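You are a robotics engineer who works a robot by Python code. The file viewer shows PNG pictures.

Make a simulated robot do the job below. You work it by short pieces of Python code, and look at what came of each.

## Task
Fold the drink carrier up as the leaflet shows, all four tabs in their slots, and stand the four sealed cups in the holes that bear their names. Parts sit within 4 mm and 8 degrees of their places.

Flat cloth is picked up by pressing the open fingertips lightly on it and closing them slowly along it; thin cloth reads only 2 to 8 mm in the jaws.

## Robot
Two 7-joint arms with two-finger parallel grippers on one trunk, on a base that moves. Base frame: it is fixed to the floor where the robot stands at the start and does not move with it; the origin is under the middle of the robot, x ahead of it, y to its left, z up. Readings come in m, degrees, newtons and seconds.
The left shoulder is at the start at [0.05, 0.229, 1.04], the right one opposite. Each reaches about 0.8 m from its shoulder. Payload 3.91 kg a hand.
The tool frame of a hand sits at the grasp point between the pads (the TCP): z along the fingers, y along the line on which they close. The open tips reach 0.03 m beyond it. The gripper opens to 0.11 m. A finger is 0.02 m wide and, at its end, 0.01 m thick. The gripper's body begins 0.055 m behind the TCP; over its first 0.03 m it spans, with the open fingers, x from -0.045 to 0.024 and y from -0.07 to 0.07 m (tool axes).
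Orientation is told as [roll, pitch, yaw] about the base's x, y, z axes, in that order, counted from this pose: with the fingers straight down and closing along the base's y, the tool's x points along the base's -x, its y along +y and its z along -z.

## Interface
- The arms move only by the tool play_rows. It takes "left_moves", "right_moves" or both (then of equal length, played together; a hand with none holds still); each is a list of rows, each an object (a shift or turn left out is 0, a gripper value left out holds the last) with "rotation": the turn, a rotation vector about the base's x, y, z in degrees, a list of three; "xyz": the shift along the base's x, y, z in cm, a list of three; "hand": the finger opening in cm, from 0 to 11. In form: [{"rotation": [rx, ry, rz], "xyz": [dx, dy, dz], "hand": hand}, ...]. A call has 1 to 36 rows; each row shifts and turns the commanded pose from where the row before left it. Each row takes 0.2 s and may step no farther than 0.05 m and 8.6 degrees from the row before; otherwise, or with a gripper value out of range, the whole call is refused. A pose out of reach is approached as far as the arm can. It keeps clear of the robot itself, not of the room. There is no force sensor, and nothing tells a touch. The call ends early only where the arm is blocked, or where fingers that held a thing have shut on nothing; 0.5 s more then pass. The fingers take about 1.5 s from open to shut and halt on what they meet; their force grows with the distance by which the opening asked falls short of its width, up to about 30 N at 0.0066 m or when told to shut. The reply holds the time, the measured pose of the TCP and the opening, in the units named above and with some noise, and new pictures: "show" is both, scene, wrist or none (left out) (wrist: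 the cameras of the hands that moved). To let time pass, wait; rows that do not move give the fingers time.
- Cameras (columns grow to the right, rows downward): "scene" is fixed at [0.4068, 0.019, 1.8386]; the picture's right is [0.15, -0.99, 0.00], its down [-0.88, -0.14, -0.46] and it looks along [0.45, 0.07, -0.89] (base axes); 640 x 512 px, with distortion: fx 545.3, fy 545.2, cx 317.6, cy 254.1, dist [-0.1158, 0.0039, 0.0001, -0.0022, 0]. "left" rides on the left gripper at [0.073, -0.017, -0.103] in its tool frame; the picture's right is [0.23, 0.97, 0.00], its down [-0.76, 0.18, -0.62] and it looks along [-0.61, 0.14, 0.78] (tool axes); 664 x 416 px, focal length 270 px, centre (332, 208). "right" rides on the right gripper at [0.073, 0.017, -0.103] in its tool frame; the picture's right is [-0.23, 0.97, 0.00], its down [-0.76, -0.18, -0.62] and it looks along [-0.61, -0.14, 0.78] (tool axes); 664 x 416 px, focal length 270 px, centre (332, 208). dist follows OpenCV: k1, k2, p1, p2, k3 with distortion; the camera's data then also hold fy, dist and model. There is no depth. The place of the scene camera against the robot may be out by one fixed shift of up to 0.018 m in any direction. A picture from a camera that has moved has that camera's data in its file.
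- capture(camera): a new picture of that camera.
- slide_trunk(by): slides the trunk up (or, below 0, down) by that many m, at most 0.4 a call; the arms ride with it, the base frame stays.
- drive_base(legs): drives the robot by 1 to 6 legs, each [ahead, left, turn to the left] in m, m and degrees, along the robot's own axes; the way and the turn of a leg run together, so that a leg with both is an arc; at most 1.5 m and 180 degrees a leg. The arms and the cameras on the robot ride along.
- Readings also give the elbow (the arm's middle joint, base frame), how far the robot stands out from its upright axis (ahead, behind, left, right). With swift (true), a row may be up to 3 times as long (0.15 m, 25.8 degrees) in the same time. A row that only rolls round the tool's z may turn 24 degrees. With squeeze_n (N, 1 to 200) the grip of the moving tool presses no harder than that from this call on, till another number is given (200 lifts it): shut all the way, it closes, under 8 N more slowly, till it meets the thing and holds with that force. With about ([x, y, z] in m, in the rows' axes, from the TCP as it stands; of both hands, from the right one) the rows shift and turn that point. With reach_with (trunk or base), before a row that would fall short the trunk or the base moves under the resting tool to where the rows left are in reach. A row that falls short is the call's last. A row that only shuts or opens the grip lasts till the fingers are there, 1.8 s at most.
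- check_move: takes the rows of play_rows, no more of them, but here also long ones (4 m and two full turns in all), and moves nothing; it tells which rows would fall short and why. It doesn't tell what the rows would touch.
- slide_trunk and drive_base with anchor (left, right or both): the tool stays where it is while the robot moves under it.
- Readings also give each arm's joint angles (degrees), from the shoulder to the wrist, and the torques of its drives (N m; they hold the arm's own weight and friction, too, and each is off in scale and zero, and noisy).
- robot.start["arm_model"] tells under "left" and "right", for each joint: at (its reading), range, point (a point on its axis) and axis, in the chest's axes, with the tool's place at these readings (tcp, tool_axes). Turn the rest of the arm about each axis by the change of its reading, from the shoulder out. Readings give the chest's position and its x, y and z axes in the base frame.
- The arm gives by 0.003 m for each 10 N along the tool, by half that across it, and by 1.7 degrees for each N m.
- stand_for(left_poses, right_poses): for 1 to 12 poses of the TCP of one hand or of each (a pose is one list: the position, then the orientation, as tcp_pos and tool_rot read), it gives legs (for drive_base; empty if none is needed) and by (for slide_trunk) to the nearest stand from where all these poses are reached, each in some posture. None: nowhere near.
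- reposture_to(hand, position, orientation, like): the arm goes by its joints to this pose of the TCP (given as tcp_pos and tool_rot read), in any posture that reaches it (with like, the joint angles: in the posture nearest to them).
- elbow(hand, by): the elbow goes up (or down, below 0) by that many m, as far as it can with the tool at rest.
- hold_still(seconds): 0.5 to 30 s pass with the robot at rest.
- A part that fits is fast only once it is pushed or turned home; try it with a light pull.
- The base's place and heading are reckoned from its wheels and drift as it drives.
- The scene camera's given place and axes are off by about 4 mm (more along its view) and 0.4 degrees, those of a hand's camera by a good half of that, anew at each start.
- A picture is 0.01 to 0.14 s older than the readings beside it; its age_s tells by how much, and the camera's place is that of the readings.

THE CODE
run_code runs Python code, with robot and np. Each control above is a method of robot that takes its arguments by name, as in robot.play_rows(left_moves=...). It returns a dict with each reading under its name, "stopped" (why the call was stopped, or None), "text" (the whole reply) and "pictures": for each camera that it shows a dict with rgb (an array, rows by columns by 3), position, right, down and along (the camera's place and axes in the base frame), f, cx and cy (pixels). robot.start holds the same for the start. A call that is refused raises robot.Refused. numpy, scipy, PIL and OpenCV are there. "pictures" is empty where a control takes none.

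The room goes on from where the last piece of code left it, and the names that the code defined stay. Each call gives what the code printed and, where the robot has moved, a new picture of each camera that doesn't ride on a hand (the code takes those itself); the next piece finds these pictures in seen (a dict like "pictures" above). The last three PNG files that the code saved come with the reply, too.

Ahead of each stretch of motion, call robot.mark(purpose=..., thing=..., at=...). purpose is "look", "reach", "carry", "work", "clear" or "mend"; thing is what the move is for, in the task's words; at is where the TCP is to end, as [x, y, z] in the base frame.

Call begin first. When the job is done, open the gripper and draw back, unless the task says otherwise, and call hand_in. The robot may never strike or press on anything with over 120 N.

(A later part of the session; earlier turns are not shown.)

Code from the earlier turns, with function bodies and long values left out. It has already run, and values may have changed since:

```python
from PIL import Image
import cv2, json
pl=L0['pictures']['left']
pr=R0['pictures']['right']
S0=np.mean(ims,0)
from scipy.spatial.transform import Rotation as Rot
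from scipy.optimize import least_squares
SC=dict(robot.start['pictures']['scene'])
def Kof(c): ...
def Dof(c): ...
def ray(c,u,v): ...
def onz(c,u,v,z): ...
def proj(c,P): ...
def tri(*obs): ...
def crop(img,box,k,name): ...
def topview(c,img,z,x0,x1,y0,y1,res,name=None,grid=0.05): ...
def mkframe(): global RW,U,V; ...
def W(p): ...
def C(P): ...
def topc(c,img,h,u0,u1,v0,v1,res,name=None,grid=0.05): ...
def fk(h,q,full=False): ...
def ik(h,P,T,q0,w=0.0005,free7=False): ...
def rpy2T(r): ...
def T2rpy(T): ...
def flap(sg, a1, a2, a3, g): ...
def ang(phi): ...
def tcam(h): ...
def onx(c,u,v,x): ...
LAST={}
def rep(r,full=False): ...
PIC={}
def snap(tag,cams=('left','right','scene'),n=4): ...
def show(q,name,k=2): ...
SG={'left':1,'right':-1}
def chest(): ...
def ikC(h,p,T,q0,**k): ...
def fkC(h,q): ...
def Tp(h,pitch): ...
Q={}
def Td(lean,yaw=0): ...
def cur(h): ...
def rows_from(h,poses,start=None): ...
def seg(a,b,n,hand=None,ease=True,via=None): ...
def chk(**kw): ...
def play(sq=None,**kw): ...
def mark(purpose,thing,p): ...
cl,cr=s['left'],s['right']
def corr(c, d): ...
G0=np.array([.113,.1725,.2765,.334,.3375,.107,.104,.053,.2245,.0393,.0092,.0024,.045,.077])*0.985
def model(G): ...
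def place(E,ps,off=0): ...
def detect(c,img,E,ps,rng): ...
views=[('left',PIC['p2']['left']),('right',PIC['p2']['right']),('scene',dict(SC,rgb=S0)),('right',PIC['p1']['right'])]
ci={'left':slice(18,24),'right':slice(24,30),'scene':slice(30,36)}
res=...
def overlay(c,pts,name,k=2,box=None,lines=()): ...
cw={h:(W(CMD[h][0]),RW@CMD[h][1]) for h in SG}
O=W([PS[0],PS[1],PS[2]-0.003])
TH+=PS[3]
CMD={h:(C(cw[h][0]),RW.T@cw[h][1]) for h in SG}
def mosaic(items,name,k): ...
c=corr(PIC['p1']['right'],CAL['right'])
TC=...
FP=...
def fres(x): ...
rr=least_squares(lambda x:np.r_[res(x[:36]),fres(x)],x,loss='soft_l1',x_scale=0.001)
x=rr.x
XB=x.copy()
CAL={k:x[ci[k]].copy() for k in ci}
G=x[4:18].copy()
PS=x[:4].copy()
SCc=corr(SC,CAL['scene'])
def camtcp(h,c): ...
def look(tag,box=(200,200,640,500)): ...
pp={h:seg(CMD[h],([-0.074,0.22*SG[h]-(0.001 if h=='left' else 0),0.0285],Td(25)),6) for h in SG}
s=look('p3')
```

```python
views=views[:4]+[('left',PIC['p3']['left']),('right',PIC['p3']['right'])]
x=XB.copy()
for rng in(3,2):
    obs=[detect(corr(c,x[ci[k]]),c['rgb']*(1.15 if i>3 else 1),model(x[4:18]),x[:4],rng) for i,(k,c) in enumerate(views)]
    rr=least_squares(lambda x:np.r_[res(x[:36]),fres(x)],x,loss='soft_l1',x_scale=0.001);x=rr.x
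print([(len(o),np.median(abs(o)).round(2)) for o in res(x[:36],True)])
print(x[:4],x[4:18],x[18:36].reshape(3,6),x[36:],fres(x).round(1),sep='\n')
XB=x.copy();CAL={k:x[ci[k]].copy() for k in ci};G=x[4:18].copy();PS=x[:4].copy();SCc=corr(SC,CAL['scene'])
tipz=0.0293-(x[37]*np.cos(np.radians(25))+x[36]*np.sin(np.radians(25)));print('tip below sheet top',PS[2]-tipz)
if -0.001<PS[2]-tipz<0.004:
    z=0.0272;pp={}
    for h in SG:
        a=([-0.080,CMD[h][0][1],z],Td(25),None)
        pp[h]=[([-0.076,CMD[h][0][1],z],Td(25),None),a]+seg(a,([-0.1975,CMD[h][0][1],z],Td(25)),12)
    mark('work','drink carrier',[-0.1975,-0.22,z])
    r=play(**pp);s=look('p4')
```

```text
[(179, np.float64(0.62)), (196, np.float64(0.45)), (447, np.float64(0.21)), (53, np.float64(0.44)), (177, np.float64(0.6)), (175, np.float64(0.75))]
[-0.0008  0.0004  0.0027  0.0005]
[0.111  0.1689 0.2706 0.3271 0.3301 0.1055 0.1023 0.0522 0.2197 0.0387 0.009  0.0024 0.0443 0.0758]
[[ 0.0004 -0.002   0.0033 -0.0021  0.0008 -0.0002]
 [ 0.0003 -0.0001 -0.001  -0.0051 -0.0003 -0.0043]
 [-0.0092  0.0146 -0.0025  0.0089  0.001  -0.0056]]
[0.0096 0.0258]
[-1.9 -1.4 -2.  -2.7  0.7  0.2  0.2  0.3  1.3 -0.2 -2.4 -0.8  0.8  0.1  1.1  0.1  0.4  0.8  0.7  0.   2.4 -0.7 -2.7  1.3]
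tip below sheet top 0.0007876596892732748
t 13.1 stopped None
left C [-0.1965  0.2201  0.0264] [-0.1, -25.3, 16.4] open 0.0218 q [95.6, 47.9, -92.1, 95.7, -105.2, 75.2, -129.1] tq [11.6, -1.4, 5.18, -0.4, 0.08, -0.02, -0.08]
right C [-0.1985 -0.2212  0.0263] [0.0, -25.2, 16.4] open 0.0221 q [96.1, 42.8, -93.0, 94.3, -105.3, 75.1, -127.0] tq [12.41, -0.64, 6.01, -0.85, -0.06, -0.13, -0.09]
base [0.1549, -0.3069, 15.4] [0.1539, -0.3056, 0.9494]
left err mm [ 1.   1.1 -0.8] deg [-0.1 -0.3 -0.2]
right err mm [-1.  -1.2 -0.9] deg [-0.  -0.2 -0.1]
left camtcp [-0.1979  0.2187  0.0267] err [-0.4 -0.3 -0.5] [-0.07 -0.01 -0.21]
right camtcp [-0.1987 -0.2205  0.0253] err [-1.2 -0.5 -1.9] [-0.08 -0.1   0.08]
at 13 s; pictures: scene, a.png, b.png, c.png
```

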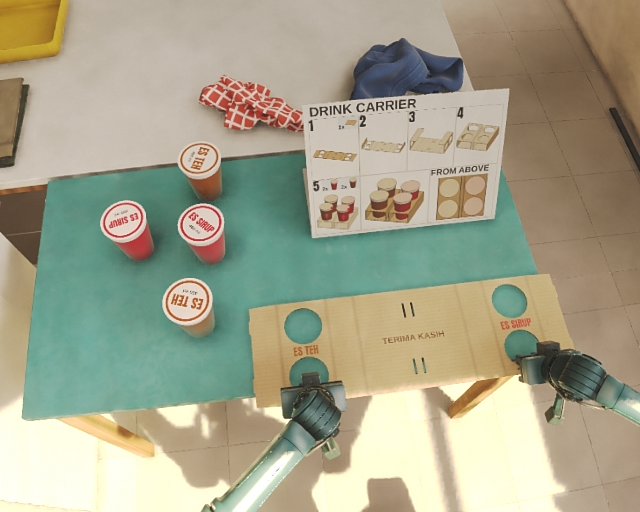

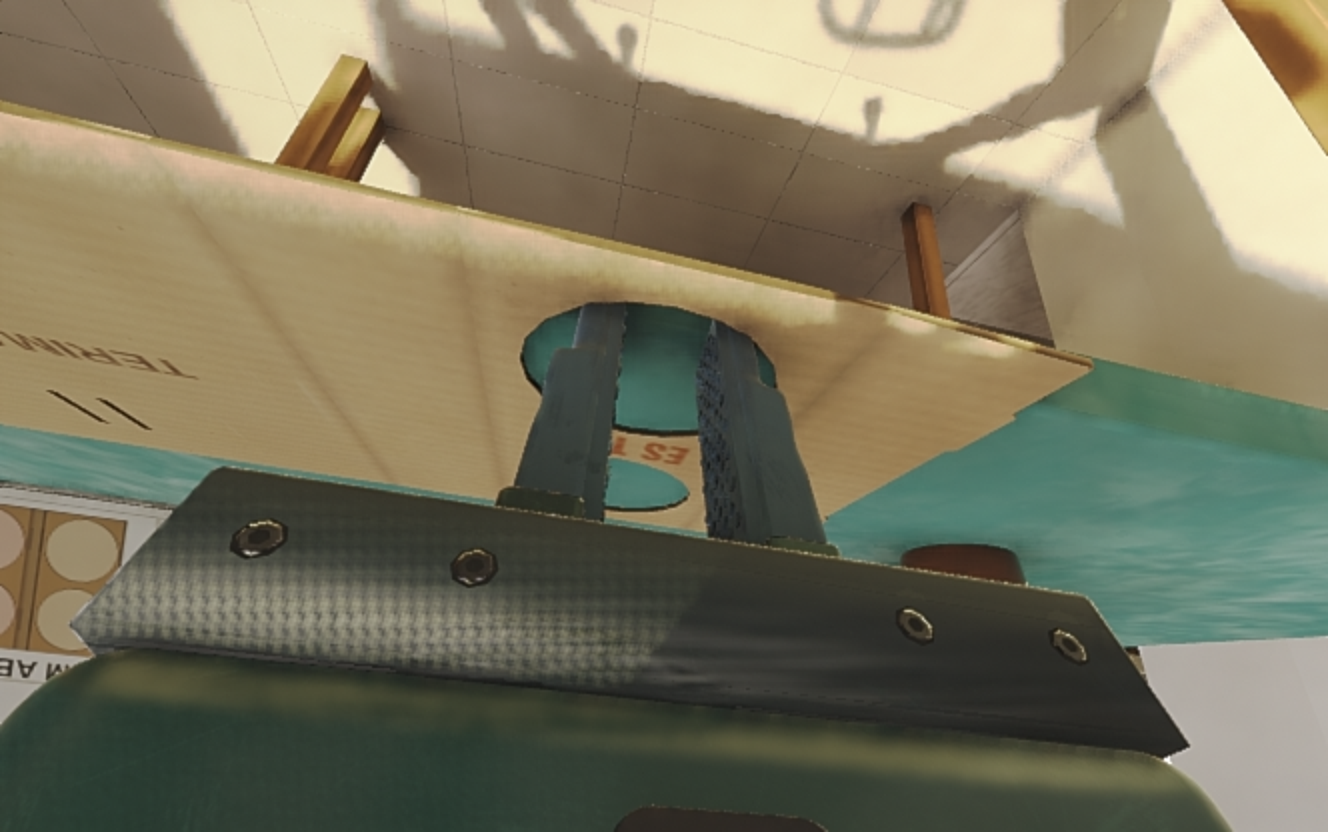

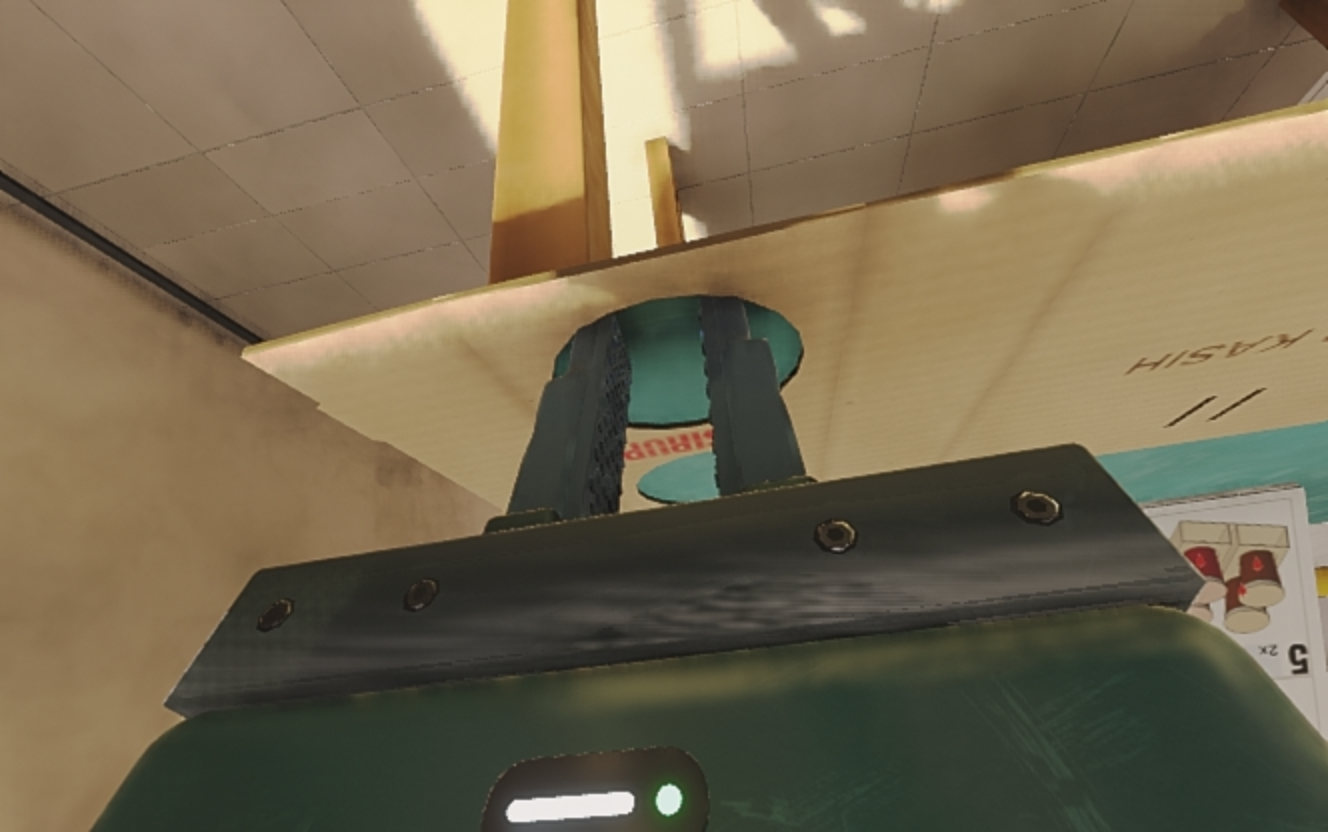

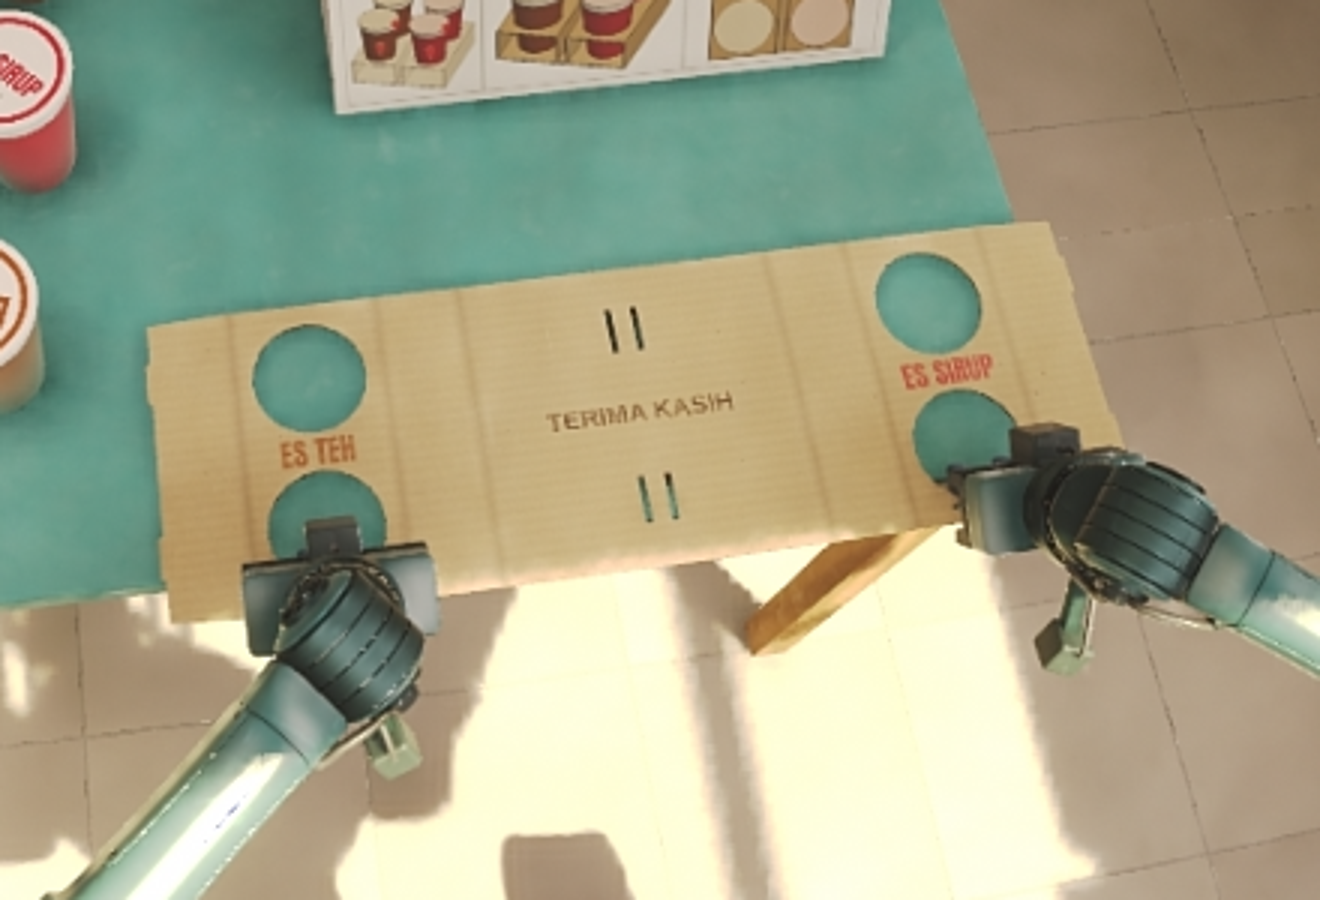

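```python
pp={h:seg(CMD[h],([-0.28,0.28*SG[h],0.11],Td(32)),7,via=[-0.195,0.22*SG[h],0.10]) for h in SG}
mark('reach','drink carrier end flaps',[-0.28,-0.28,0.11])
r=play(**pp);s=look('p5')
for h in SG:
    q=np.array(LAST[h+'_joint angles'])
    q1,e=ikC(h,np.array([-0.29,0.295*SG[h],0.07]),Tp(h,0),[5,35,-10,125,-10,-42,130],w=0.002);print(q1.round(0),e);Q[h]=q1
    for s_ in np.linspace(0,1,9):
        p,T,pts=fkC(h,q+(q1-q)*s_);print('  ',p,T[:,2],pts[3])
```

```text
t 15.1 stopped None
left C [-0.2786  0.2794  0.1089] [-0.1, -31.9, 16.4] open 0.0219 q [103.4, 67.5, -85.8, 116.2, -102.3, 81.9, -129.8] tq [9.14, -2.22, 5.86, -1.55, -0.2, -0.32, 0.04]
right C [-0.2806 -0.2803  0.1097] [-0.1, -31.9, 16.7] open 0.0221 q [104.2, 62.1, -87.0, 115.5, -102.6, 81.8, -126.9] tq [9.57, -1.56, 5.67, -1.61, -0.24, -0.24, -0.07]
base [0.1551, -0.3068, 15.4] [0.1543, -0.3054, 0.9496]
left err mm [ 1.4 -0.6 -1.1] deg [-0.1  0.1 -0.2]
right err mm [-0.6 -0.3 -0.3] deg [-0.1  0.1  0.1]
left camtcp [-0.2782  0.279   0.1095] err [ 1.8 -1.  -0.5] [-0.13  0.09 -0.17]
right camtcp [-0.2801 -0.2792  0.1092] err [-0.1  0.8 -0.8] [-0.12  0.06  0.13]
[ -6.  43.   2. 136.  -5. -43. 137.] 4.503767204593127e-05
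   [-0.278   0.2809  0.1093] [ 0.5274 -0.0024 -0.8496] [-0.5764  0.4967  0.2017]
   [-0.2974  0.1767  0.0924] [ 0.4294 -0.4296 -0.7944] [-0.5585  0.4891  0.173 ]
   [-0.3291  0.096   0.1082] [ 0.2883 -0.7697 -0.5695] [-0.5485  0.4812  0.1374]
   [-0.3522  0.0528  0.1488] [ 0.2093 -0.9528 -0.22  ] [-0.5484  0.4732  0.0975]
   [-0.3527  0.0522  0.1936] [ 0.2626 -0.9535  0.1476] [-0.5597  0.4652  0.056 ]
   [-0.3305  0.0893  0.2184] [ 0.449  -0.7948  0.4082] [-0.5829  0.4572  0.0165]
   [-0.2992  0.1522  0.2057] [ 0.7008 -0.5354  0.4713] [-0.6176  0.4493 -0.0178]
   [-0.2795  0.2255  0.1524] [ 0.9151 -0.2486  0.3174] [-0.6622  0.4413 -0.0435]
   [-0.29   0.295  0.07 ] [1. 0. 0.] [-0.7146  0.4332 -0.0576]
[ -0.  40.  -5. 136.  -6. -45. 135.] 2.4100229184023626e-05
   [-0.2797 -0.2792  0.1098] [ 0.5271  0.0004 -0.8498] [-0.5688 -0.5049  0.2094]
   [-0.3031 -0.1747  0.0912] [ 0.4146  0.4382 -0.7975] [-0.5515 -0.4973  0.1766]
   [-0.3376 -0.0947  0.1083] [ 0.2642  0.7823 -0.5641] [-0.5423 -0.4893  0.138 ]
   [-0.3616 -0.0532  0.1516] [ 0.1838  0.962  -0.202 ] [-0.5431 -0.481   0.0958]
   [-0.3613 -0.0547  0.1987] [0.2421 0.9543 0.175 ] [-0.5547 -0.4725  0.0527]
   [-0.3373 -0.0935  0.2246] [0.4362 0.7863 0.4375] [-0.5777 -0.4637  0.0116]
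   [-0.3037 -0.1569  0.2113] [0.695  0.5214 0.4951] [-0.6114 -0.4546 -0.0244]
   [-0.2817 -0.2288  0.1558] [0.9137 0.2369 0.3303] [-0.6547 -0.4453 -0.0525]
   [-0.29  -0.295  0.07 ] [ 1. -0.  0.] [-0.7056 -0.4357 -0.0702]
at 15 s; pictures: scene, a.png, b.png, c.png
```

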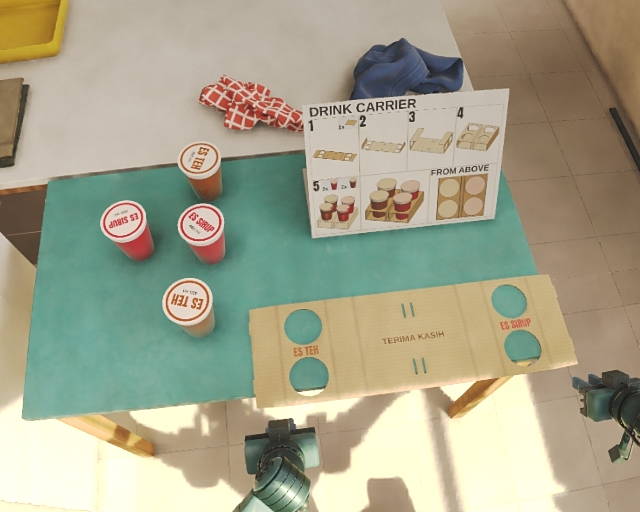

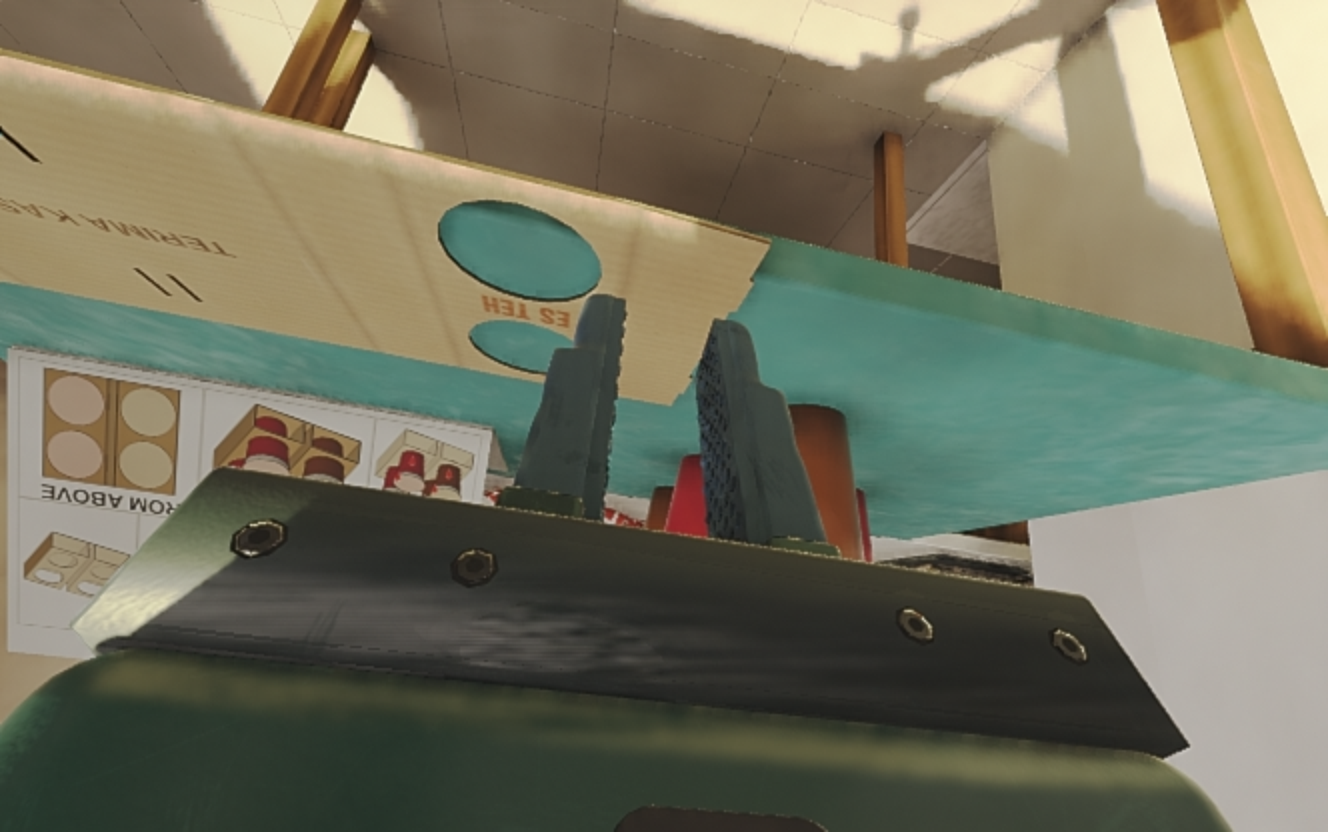

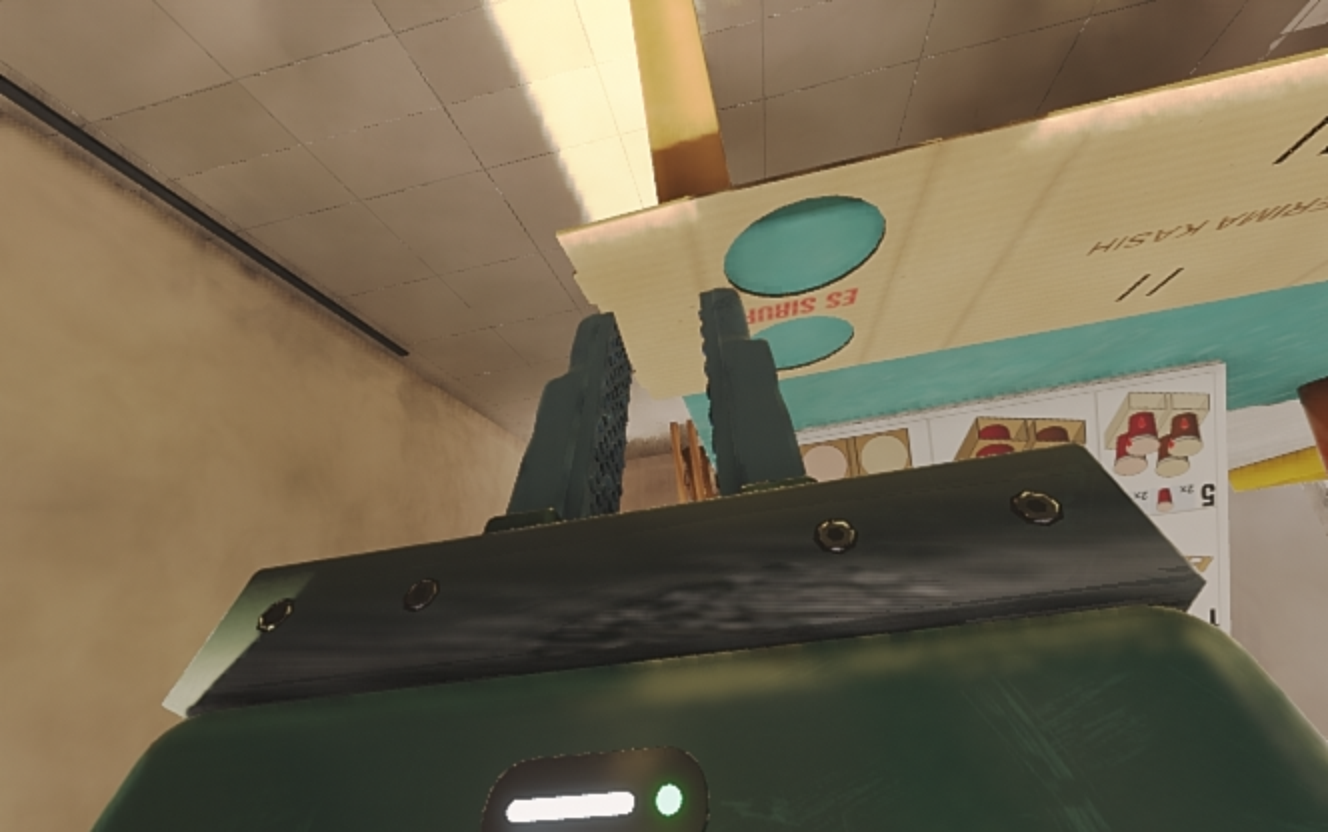

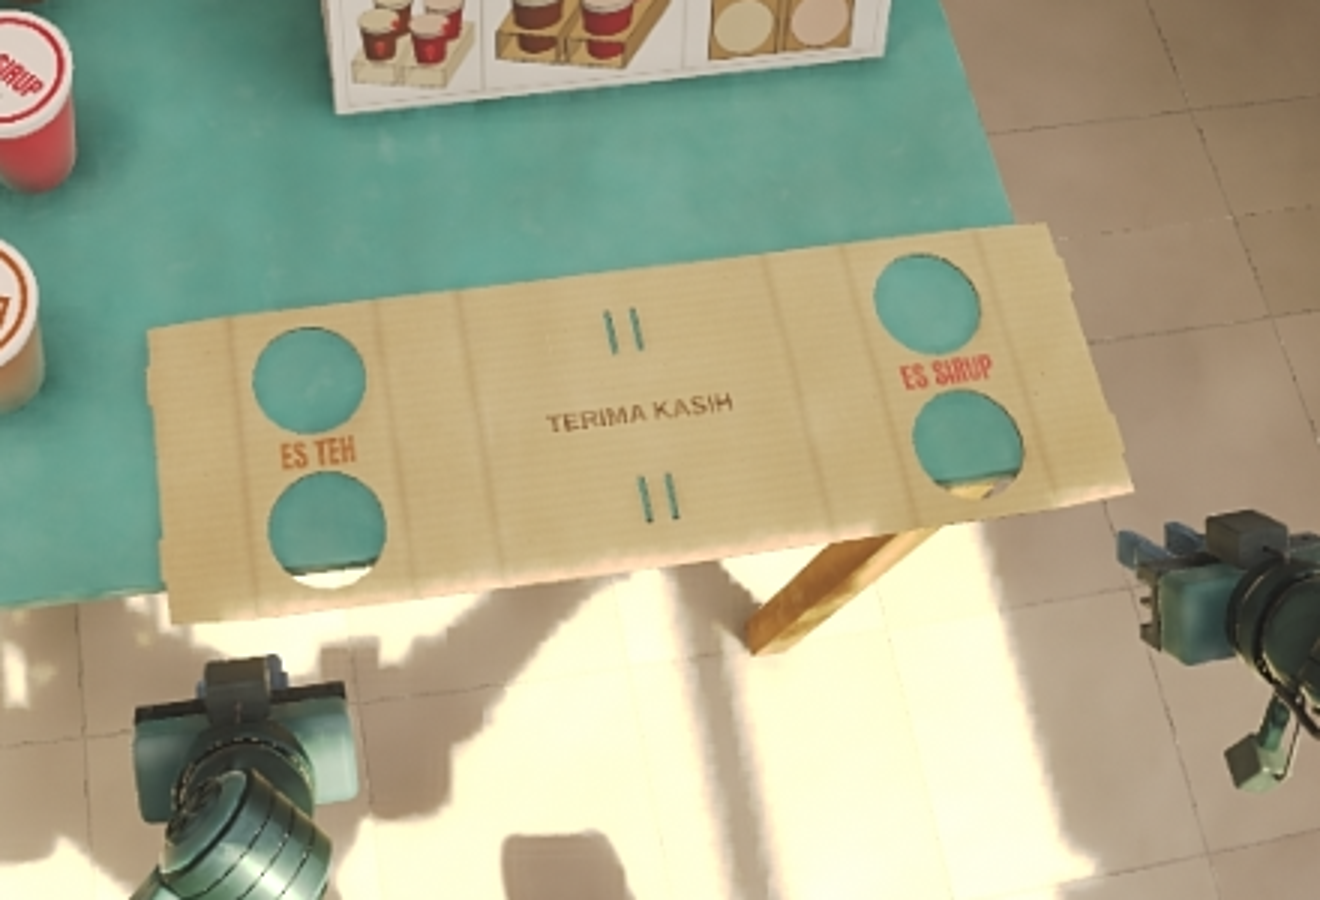

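```python
def repost(h,p,T,like):
    r=robot.reposture_to(hand=h,position=[float(x) for x in W(p)],orientation=[float(x) for x in T2rpy(RW@T)],like=[float(x) for x in like]);rep(r);CMD[h]=(np.array(p,float),T);return r
for h in('right','left'):
    p=[-0.29,0.295*SG[h],0.07]
    mark('reach','drink carrier end flap',p)
    try: repost(h,p,Tp(h,0),Q[h])
    except robot.Refused as e: print(h,'refused',e);break
s=look('p6')
```

```text
t 21.4 stopped None
left C [-0.279   0.2794  0.1092] [-0.1, -31.8, 16.6] open 0.0219 q [103.4, 67.5, -85.8, 116.2, -102.3, 82.0, -129.8] tq [8.66, -1.61, 5.55, -1.09, -0.3, -0.45, -0.02]
right C [-0.2892 -0.2947  0.0691] [90.2, 0.1, -73.4] open 0.0221 q [56.2, 76.7, -77.5, 135.4, 154.3, 58.9, 10.6] tq [6.97, 5.11, 5.35, 1.94, -0.71, 0.22, -0.07]
base [0.1551, -0.3068, 15.4] [0.1541, -0.3055, 0.9497]
t 27.6 stopped None
left C [-0.2896  0.2953  0.0696] [-90.1, -0.2, 106.7] open 0.0219 q [62.4, 83.2, -85.2, 135.9, 152.3, 56.8, 15.6] tq [5.44, 2.85, 5.12, 1.51, -0.74, 0.16, 0.03]
right C [-0.2893 -0.2948  0.0693] [90.3, 0.1, -73.4] open 0.0221 q [56.0, 76.7, -77.4, 135.4, 154.1, 58.9, 10.7] tq [6.84, 4.53, 5.35, 1.79, -0.77, 0.17, -0.04]
base [0.1551, -0.3068, 15.4] [0.1548, -0.306, 0.9502]
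left camtcp [-0.2895  0.2939  0.0704] err [ 0.5 -1.1  0.4] [ 0.38 -0.07  0.16]
right camtcp [-0.2892 -0.2952  0.0691] err [ 0.8 -0.2 -0.9] [ 0.09 -0.27  0.08]
at 28 s; pictures: scene, a.png, b.png, c.png
```

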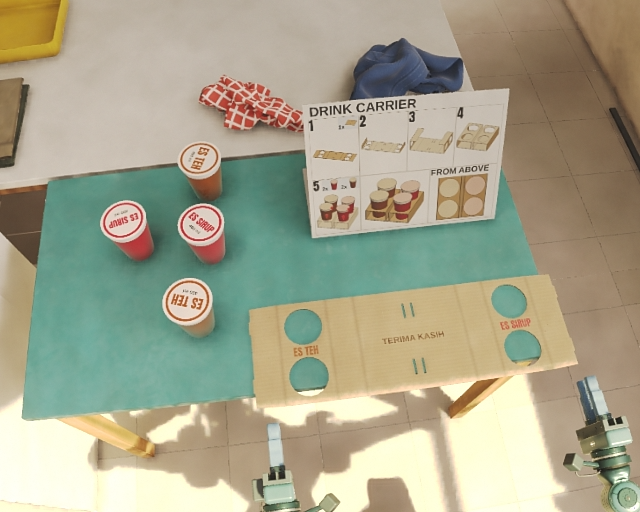

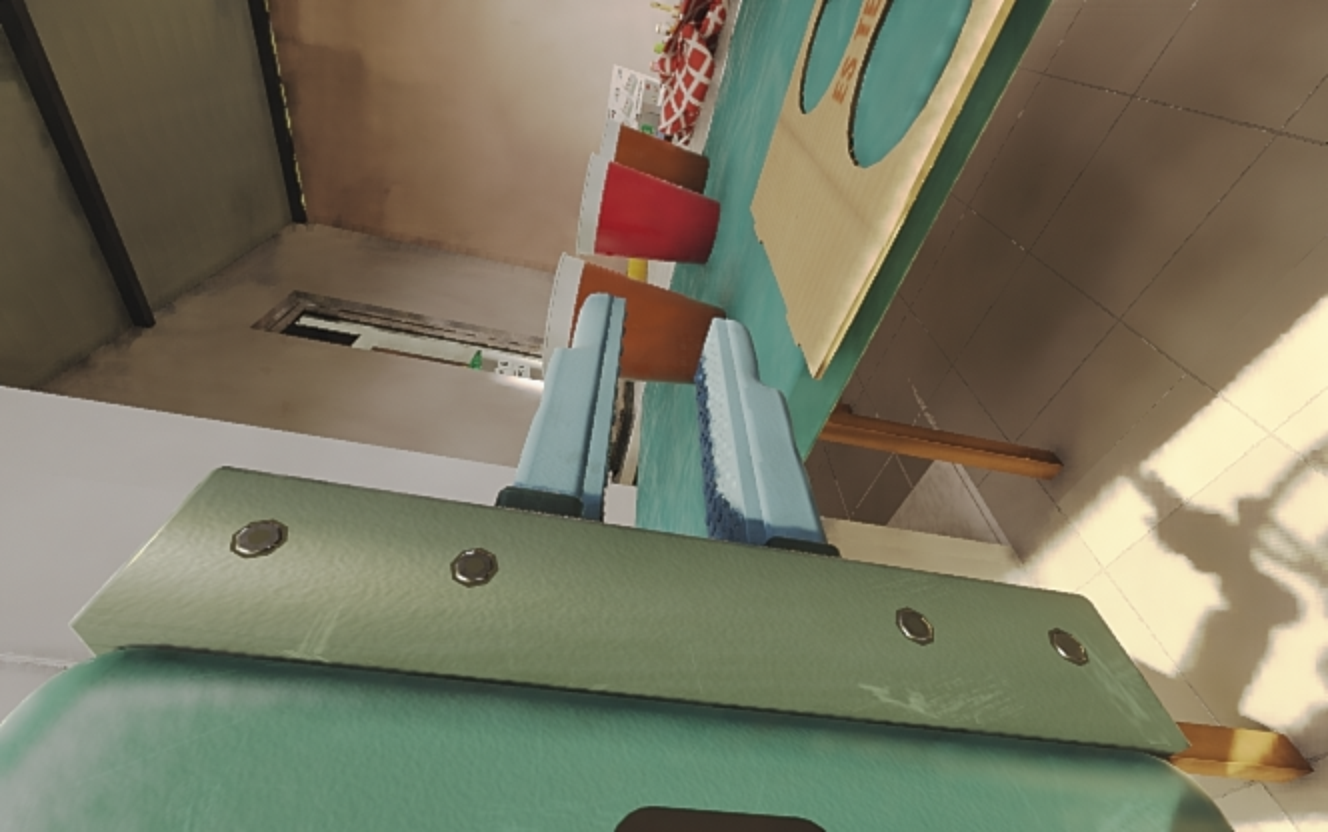

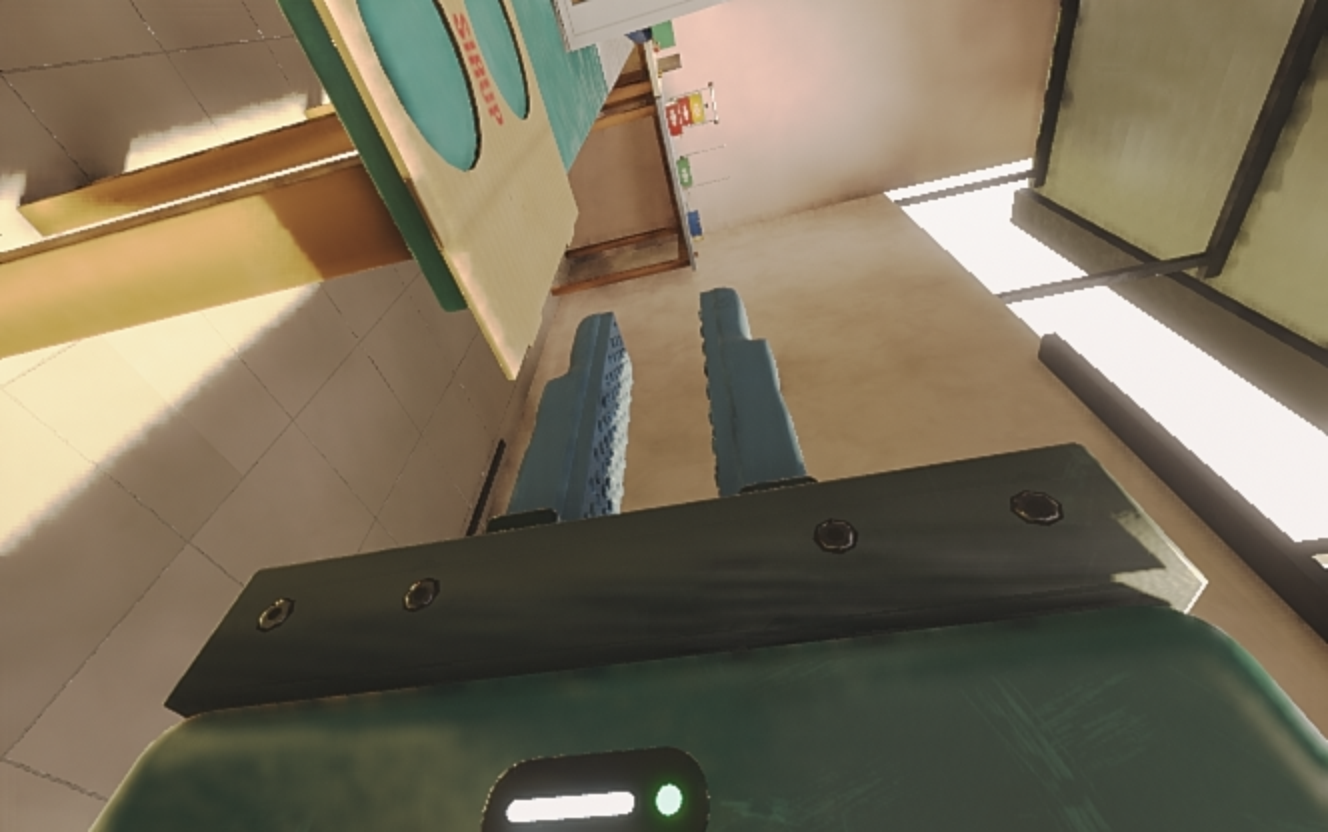

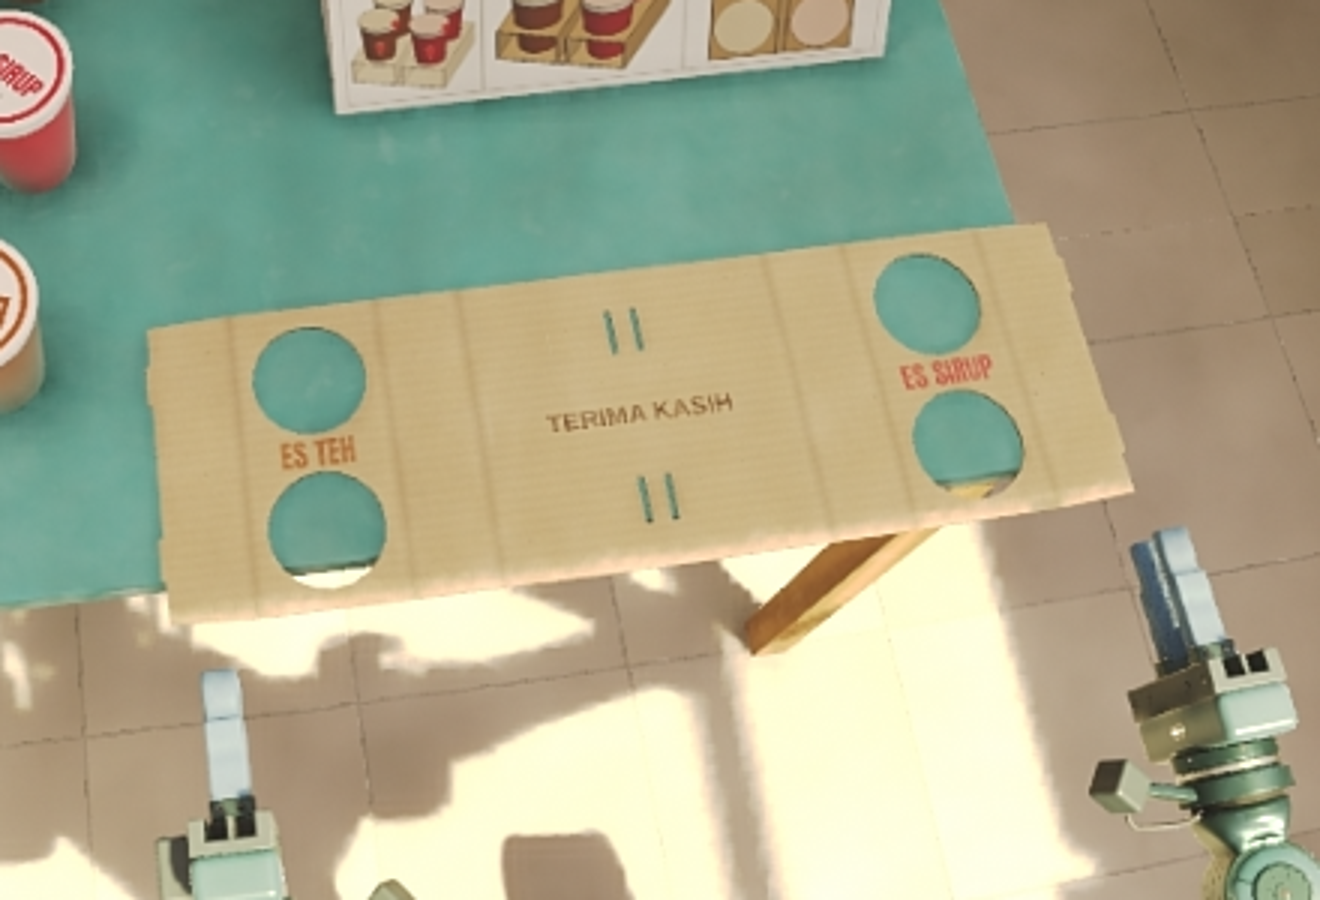

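```python
def corr(c,d):
    M=np.array([c['right'],c['down'],c['along']]).T;u_,_,vt=np.linalg.svd(M);M=u_@vt
    M2=M@Rot.from_rotvec(d[3:6]).as_matrix();o=dict(c)
    o['position']=np.array(c['position'])+M@d[:3];o['right'],o['down'],o['along']=M2.T
    if 'model' not in c:
        o['cx']=331.5;o['cy']=207.5
        if len(d)>6: o['f']=270.2*(1+d[6]);o['dist']=np.array([d[7],0,0,0,0]);o['cx']+=d[8]*270;o['cy']+=d[9]*270
    return o
V2=[('left',PIC['p2']['left'],0,1),('right',PIC['p2']['right'],0,1),('scene',dict(SC,rgb=S0),0,1),('left',PIC['p3']['left'],0,1.15),('right',PIC['p3']['right'],0,1.15),
('left',PIC['p5']['left'],1,1),('right',PIC['p5']['right'],1,1),('left',PIC['p6']['left'],1,1),('right',PIC['p6']['right'],1,1),('scene',dict(SC,rgb=PIC['p6']['scene']['rgb']),1,1)]
c2={'left':slice(22,32),'right':slice(32,42),'scene':slice(42,48)}
y=np.r_[PS,-0.111,0.0,PS[2],0,G,CAL['left'],0,0,0,0,CAL['right'],0,0,0,0,CAL['scene'],0.0096,0.0258,np.zeros(6*len(V2))]
hs=[.002]*3+[.004]*3+[.005,.005,.005,.005];sg2=np.r_[hs,hs,[.015]*3,[.01]*3]
def camv(y,i):
    k,c,j,g=V2[i];d=y[c2[k]].copy();d[:6]+=y[50+6*i:56+6*i]*(k!='scene');return corr(c,d)
def res2(y,sep=False):
    E=model(y[8:22]);P=[place(E,y[:4]),place(E,y[4:8])];o=[]
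    for i,ob in enumerate(obs): o.append(((proj(camv(y,i),P[V2[i][2]][ob[:,0].astype(int)])-ob[:,1:3])*ob[:,3:5]).sum(1)/0.5)
    for h in SG:
        a=np.array(FP[h]);o.append((proj(corr(TC[h],y[c2[h]]),np.c_[a[:,0]*y[48],a[:,1],np.full(6,y[49])])-a[:,2:]).ravel()/0.5)
    if sep:return o
    return np.r_[np.concatenate(o),y[22:48]/sg2,(y[8:22]-G0)/0.02,(y[2]-y[6])/1e-4,y[50:]/np.tile([3e-4]*3+[1e-3]*3,len(V2))]
for rng in(5,3,2):
    E=model(y[8:22]);obs=[]
    for i,(k,c,j,g) in enumerate(V2):
        ob=detect(camv(y,i),c['rgb']*g,E,y[4*j:4*j+4],rng)
        if j==1: ob=ob[E[ob[:,0].astype(int),0]>-0.066]
        obs.append(ob)
    rr=least_squares(res2,y,loss='soft_l1',x_scale=0.001,max_nfev=15);y=rr.x
print([(len(o),float(np.median(abs(o)).round(2))) for o in res2(y,True)])
print(y[:8],y[8:22],y[22:42].reshape(2,10),y[42:50],np.sqrt(np.diag(np.linalg.inv(rr.jac.T@rr.jac)))[:50],sep='\n')
CAL={k:y[c2[k]].copy() for k in c2};G=y[8:22].copy();PS=y[4:8].copy();SCc=corr(SC,CAL['scene'])
A1,LW,LD,LF=0.111,0.058,0.102,0.0565
def fpose(h,phi,g=0.027,u=-0.217):
    v,z,T=flap(SG[h],*ang(phi),g);return (np.array([u,v+PS[1],z+0.0012]),T,None)
for h in SG:
    chk(**{h:[fpose(h,p) for p in range(0,271,10)]})
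topc(SCc,PIC['p6']['scene']['rgb'],0,-0.28,0.05,-0.4,0.45,0.0005,'c.png');
```

```text
[(179, 0.39), (192, 0.39), (447, 0.2), (175, 0.41), (175, 0.61), (148, 0.34), (144, 0.4), (83, 0.38), (82, 0.37), (326, 0.21), (12, 0.56), (12, 0.64)]
[-0.0005  0.0004  0.0013  0.0006 -0.1104 -0.0007  0.0013 -0.0033]
[0.1107 0.1688 0.2705 0.327  0.33   0.1052 0.1019 0.0521 0.2196 0.0388 0.009  0.0024 0.0443 0.0758]
[[ 0.0001 -0.0029  0.0034 -0.0028 -0.0001  0.0007  0.0038  0.0022 -0.0023  0.0024]
 [ 0.0004 -0.0005  0.0005 -0.002   0.0025 -0.0039 -0.0049  0.0068  0.003   0.0003]]
[-0.0104  0.0113  0.      0.0057  0.002  -0.0059  0.0097  0.0274]
[0.0004 0.0002 0.0004 0.0008 0.0004 0.0002 0.0004 0.0009 0.0001 0.0002 0.0002 0.0003 0.0003 0.0001 0.0002 0.0001 0.0002 0.0001 0.0001 0.02   0.02
 0.02   0.0002 0.0003 0.0006 0.0027 0.0016 0.0009 0.002  0.0018 0.0016 0.0029 0.0002 0.0003 0.0006 0.0027 0.0018 0.0008 0.0022 0.002  0.0018 0.0028
 0.0017 0.0025 0.0011 0.0023 0.0015 0.0008 0.0001 0.0005]
left hand would fall short: row 15, 16, 17, 18, 19, 20, 21, 22, 23, 24, 25, 26, 27, 28 (row 15: joint 5 at its end (1 is at the shoulder); short by 0.005 m and 2.0 degrees; another posture of the arm reaches the last pose; with reach_with the robot looks for a place from which the rows are in reach)
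right hand would fall short: row 15, 18, 19, 20, 21, 22, 23, 24, 25, 26, 27, 28 (row 15: joint 5 at its end (1 is at the shoulder); short by 0.007 m and 3.0 degrees; another posture of the arm reaches the last pose; with reach_with the robot looks for a place from which the rows are in reach)
at 28 s; pictures: scene, c.png
```

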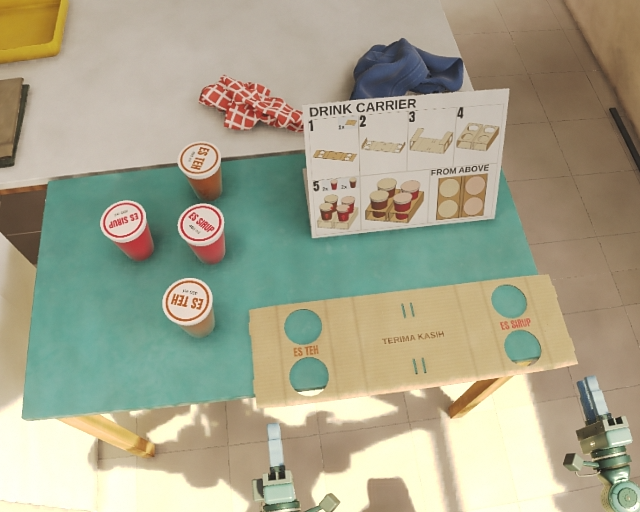

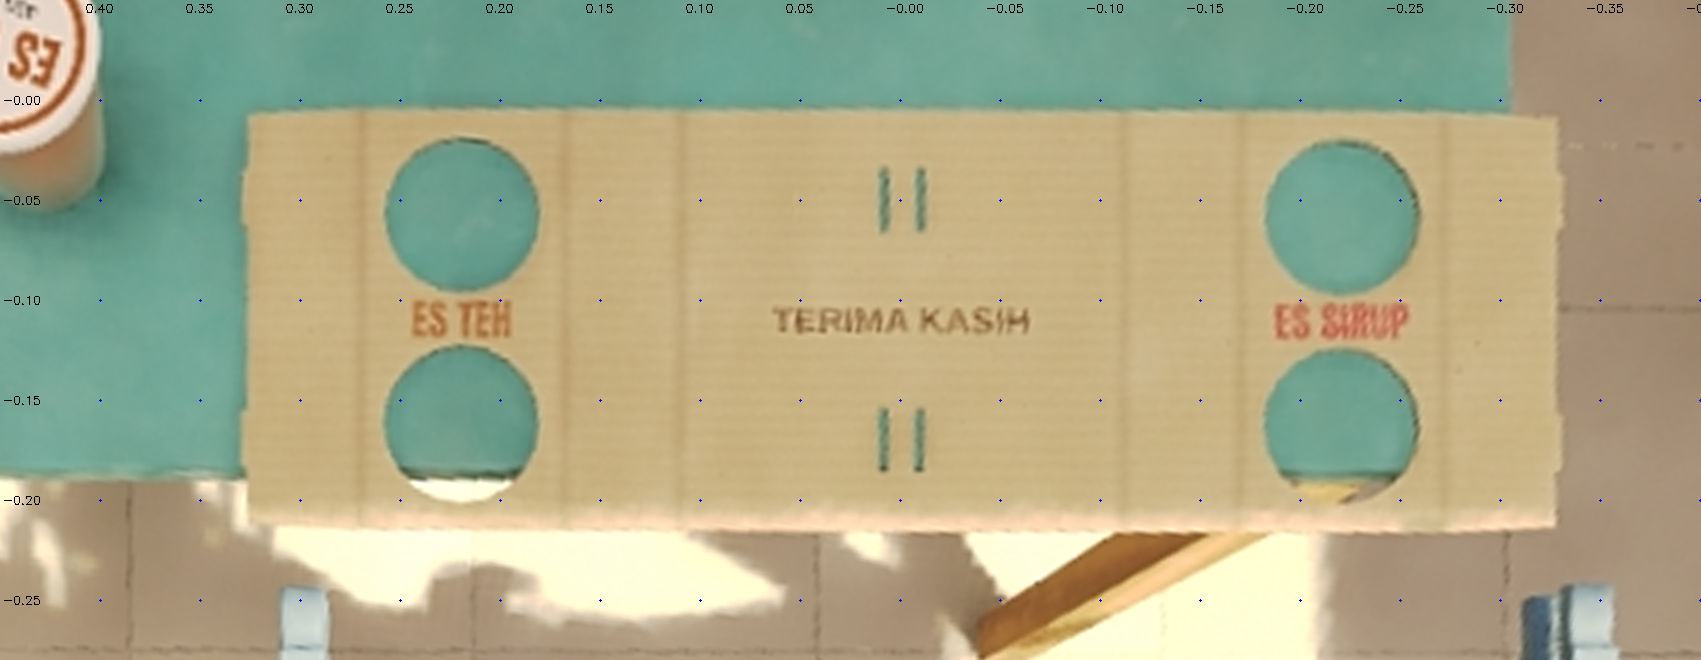

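```python
for h in SG:
    q=np.array(LAST[h+'_joint angles'])
    for g in ([5,35,-15,122,-15,-35,135],[12,45,-28,122,-22,-40,150]):
        q1,e=ikC(h,np.array([-0.28,0.297*SG[h],0.01]),Tp(h,0),g,w=0.002);print(q1.round(0),e)
        if g[0]==5:Q[h]=q1
        for s_ in np.linspace(0,1,9):
            p,T,pts=fkC(h,q+(q1-q)*s_);print('  ',p,T[:,2],pts[3])
```

```text
[-10.  40.  -2. 128. -18. -32. 145.] 3.623059948798715e-05
   [-0.2886  0.2946  0.0699] [1.     0.0007 0.0009] [-0.6578  0.5241  0.1444]
   [-0.2939  0.2153  0.1111] [ 0.922  -0.3127  0.2283] [-0.6381  0.5172  0.123 ]
   [-0.3196  0.152   0.1331] [ 0.7499 -0.5565  0.3577] [-0.6256  0.5082  0.0958]
   [-0.3455  0.1098  0.1344] [ 0.5868 -0.7144  0.3812] [-0.6215  0.4972  0.0649]
   [-0.3553  0.0891  0.1188] [ 0.5168 -0.7933  0.3217] [-0.6265  0.4845  0.0324]
   [-0.3423  0.0924  0.0932] [ 0.5758 -0.7873  0.2205] [-0.6409  0.4702  0.0008]
   [-0.3124  0.1261  0.0636] [ 0.7376 -0.665   0.1165] [-0.6641  0.4545 -0.0279]
   [-0.2836  0.1956  0.0345] [ 0.9171 -0.3969  0.0356] [-0.6954  0.4375 -0.0514]
   [-0.28   0.297  0.01 ] [1. 0. 0.] [-0.7334  0.4193 -0.0679]
[ -7.  57. -14. 128. -32. -40. 172.] 6.788161031940456e-05
   [-0.2886  0.2946  0.0699] [1.     0.0007 0.0009] [-0.6578  0.5241  0.1444]
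   [-0.2969  0.2237  0.1062] [ 0.9237 -0.3169  0.2154] [-0.6468  0.5203  0.1296]
   [-0.3238  0.164   0.1163] [ 0.7563 -0.5835  0.2959] [-0.64    0.5157  0.1115]
   [-0.3496  0.1237  0.1003] [ 0.6013 -0.7612  0.2429] [-0.6381  0.5105  0.091 ]
   [-0.3584  0.1066  0.0669] [ 0.542  -0.8341  0.1021] [-0.6417  0.5047  0.0694]
   [-0.3448  0.1154  0.0298] [ 0.6081 -0.792  -0.0536] [-0.6508  0.4985  0.0478]
   [-0.3156  0.1524  0.0027] [ 0.7651 -0.626  -0.1507] [-0.6655  0.4917  0.0275]
   [-0.2876  0.2161 -0.005 ] [ 0.9282 -0.3454 -0.1384] [-0.6855  0.4846  0.0097]
   [-0.28   0.297  0.01 ] [1. 0. 0.] [-0.7104  0.4771 -0.0045]
[ -5.  37.  -8. 128. -19. -35. 142.] 2.1489586269415532e-05
   [-0.2887 -0.2949  0.0702] [1.     0.0006 0.0056] [-0.6492 -0.5368  0.1222]
   [-0.2963 -0.2251  0.1163] [0.9229 0.2824 0.2618] [-0.6359 -0.5285  0.0983]
   [-0.3228 -0.1686  0.1421] [0.755  0.5095 0.4128] [-0.6288 -0.5182  0.0712]
   [-0.3489 -0.1292  0.1445] [0.596  0.6695 0.4434] [-0.6285 -0.5061  0.0421]
   [-0.3587 -0.1081  0.1273] [0.5282 0.761  0.3766] [-0.6352 -0.4925  0.0127]
   [-0.3459 -0.109   0.0983] [0.587  0.7671 0.2587] [-0.6489 -0.4773 -0.0156]
   [-0.3161 -0.1391  0.0655] [0.7455 0.6524 0.136 ] [-0.6693 -0.4608 -0.0413]
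   [-0.2867 -0.2033  0.0346] [0.9199 0.3899 0.0419] [-0.6957 -0.443  -0.0632]
   [-0.28  -0.297  0.01 ] [ 1. -0.  0.] [-0.7272 -0.424  -0.0799]
[  1.  53. -21. 128. -31. -42. 167.] 3.585015585840165e-05
   [-0.2887 -0.2949  0.0702] [1.     0.0006 0.0056] [-0.6492 -0.5368  0.1222]
   [-0.2987 -0.2316  0.1119] [0.9232 0.291  0.2509] [-0.6429 -0.5321  0.1056]
   [-0.3265 -0.1763  0.1268] [0.757  0.547  0.3576] [-0.6401 -0.5267  0.0873]
   [-0.3529 -0.1366  0.1132] [0.6028 0.7323 0.3168] [-0.641  -0.5208  0.0679]
   [-0.3621 -0.1176  0.0792] [0.5434 0.8216 0.1723] [-0.6458 -0.5142  0.048 ]
   [-0.3486 -0.124   0.0393] [0.6087 0.7934 0.0009] [-0.6546 -0.5071  0.0284]
   [-0.319  -0.1584  0.0085] [ 0.7649  0.6335 -0.1169] [-0.6674 -0.4995  0.0098]
   [-0.2898 -0.2194 -0.0025] [ 0.9278  0.352  -0.1235] [-0.684  -0.4914 -0.0071]
   [-0.28  -0.297  0.01 ] [ 1. -0.  0.] [-0.7041 -0.4829 -0.0217]
at 28 s; pictures: none, as the robot has not moved
```

```python
def ikfix(h,p,T,q0,j,val):
    cp,cR=chest();P=cR.T@(W(p)-cp);TT=cR.T@RW@T
    def f(q):
        a,t=fk(h,q);return np.r_[(a-P)*10,Rot.from_matrix(t@TT.T).as_rotvec()*2,(q[j]-val)*0.01]
    return least_squares(f,np.array(q0,float)).x
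for h in SG:
    q=np.array(LAST[h+'_joint angles']);pa=fkC(h,q)[0];pb=np.array([-0.275,0.297*SG[h],0.015])
    for j2 in(15,20,25,30,35,45):
        q1=ikfix(h,pb,Tp(h,0),Q[h],1,j2)
        P=np.array([fkC(h,q+(q1-q)*s_)[0] for s_ in np.linspace(0,1,21)])
        t=np.clip((P-pa)@(pb-pa)/np.sum((pb-pa)**2),0,1)
        print(h,q1.round(0),np.linalg.norm(P-pa-t[:,None]*(pb-pa),axis=1).max().round(3),P[:,0].max().round(3),P[:,2].min().round(3),fkC(h,q1)[2][3])
```

```text
left [ -7.  15.  10. 128.  14. -32.  94.] 0.257 -0.268 0.015 [-0.7285  0.3033 -0.1297]
left [ -8.  20.   8. 128.   8. -32. 104.] 0.249 -0.269 0.015 [-0.7312  0.3283 -0.1213]
left [ -8.  25.   5. 128.   2. -31. 114.] 0.242 -0.27 0.015 [-0.7323  0.3524 -0.111 ]
left [ -9.  30.   3. 128.  -5. -31. 124.] 0.235 -0.271 0.015 [-0.732   0.3756 -0.0988]
left [ -9.  35.   0. 128. -11. -32. 134.] 0.228 -0.272 0.015 [-0.7302  0.3976 -0.0848]
left [ -8.  45.  -5. 128. -21. -35. 152.] 0.215 -0.273 0.015 [-0.7222  0.4375 -0.052 ]
right [ -5.  15.   4. 128.   6. -33. 100.] 0.234 -0.271 0.015 [-0.727  -0.3198 -0.1306]
right [ -5.  20.   1. 128.   1. -33. 109.] 0.227 -0.272 0.015 [-0.728  -0.3447 -0.1226]
right [ -5.  25.  -1. 128.  -5. -33. 119.] 0.221 -0.272 0.015 [-0.7275 -0.3688 -0.1127]
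right [ -5.  30.  -4. 128. -10. -34. 128.] 0.216 -0.273 0.015 [-0.7256 -0.392  -0.1008]
right [ -4.  35.  -7. 128. -15. -35. 137.] 0.21 -0.274 0.015 [-0.7224 -0.4141 -0.087 ]
right [ -2.  45. -14. 128. -24. -38. 154.] 0.199 -0.275 0.015 [-0.7117 -0.4543 -0.054 ]
at 28 s; pictures: none, as the robot has not moved
```

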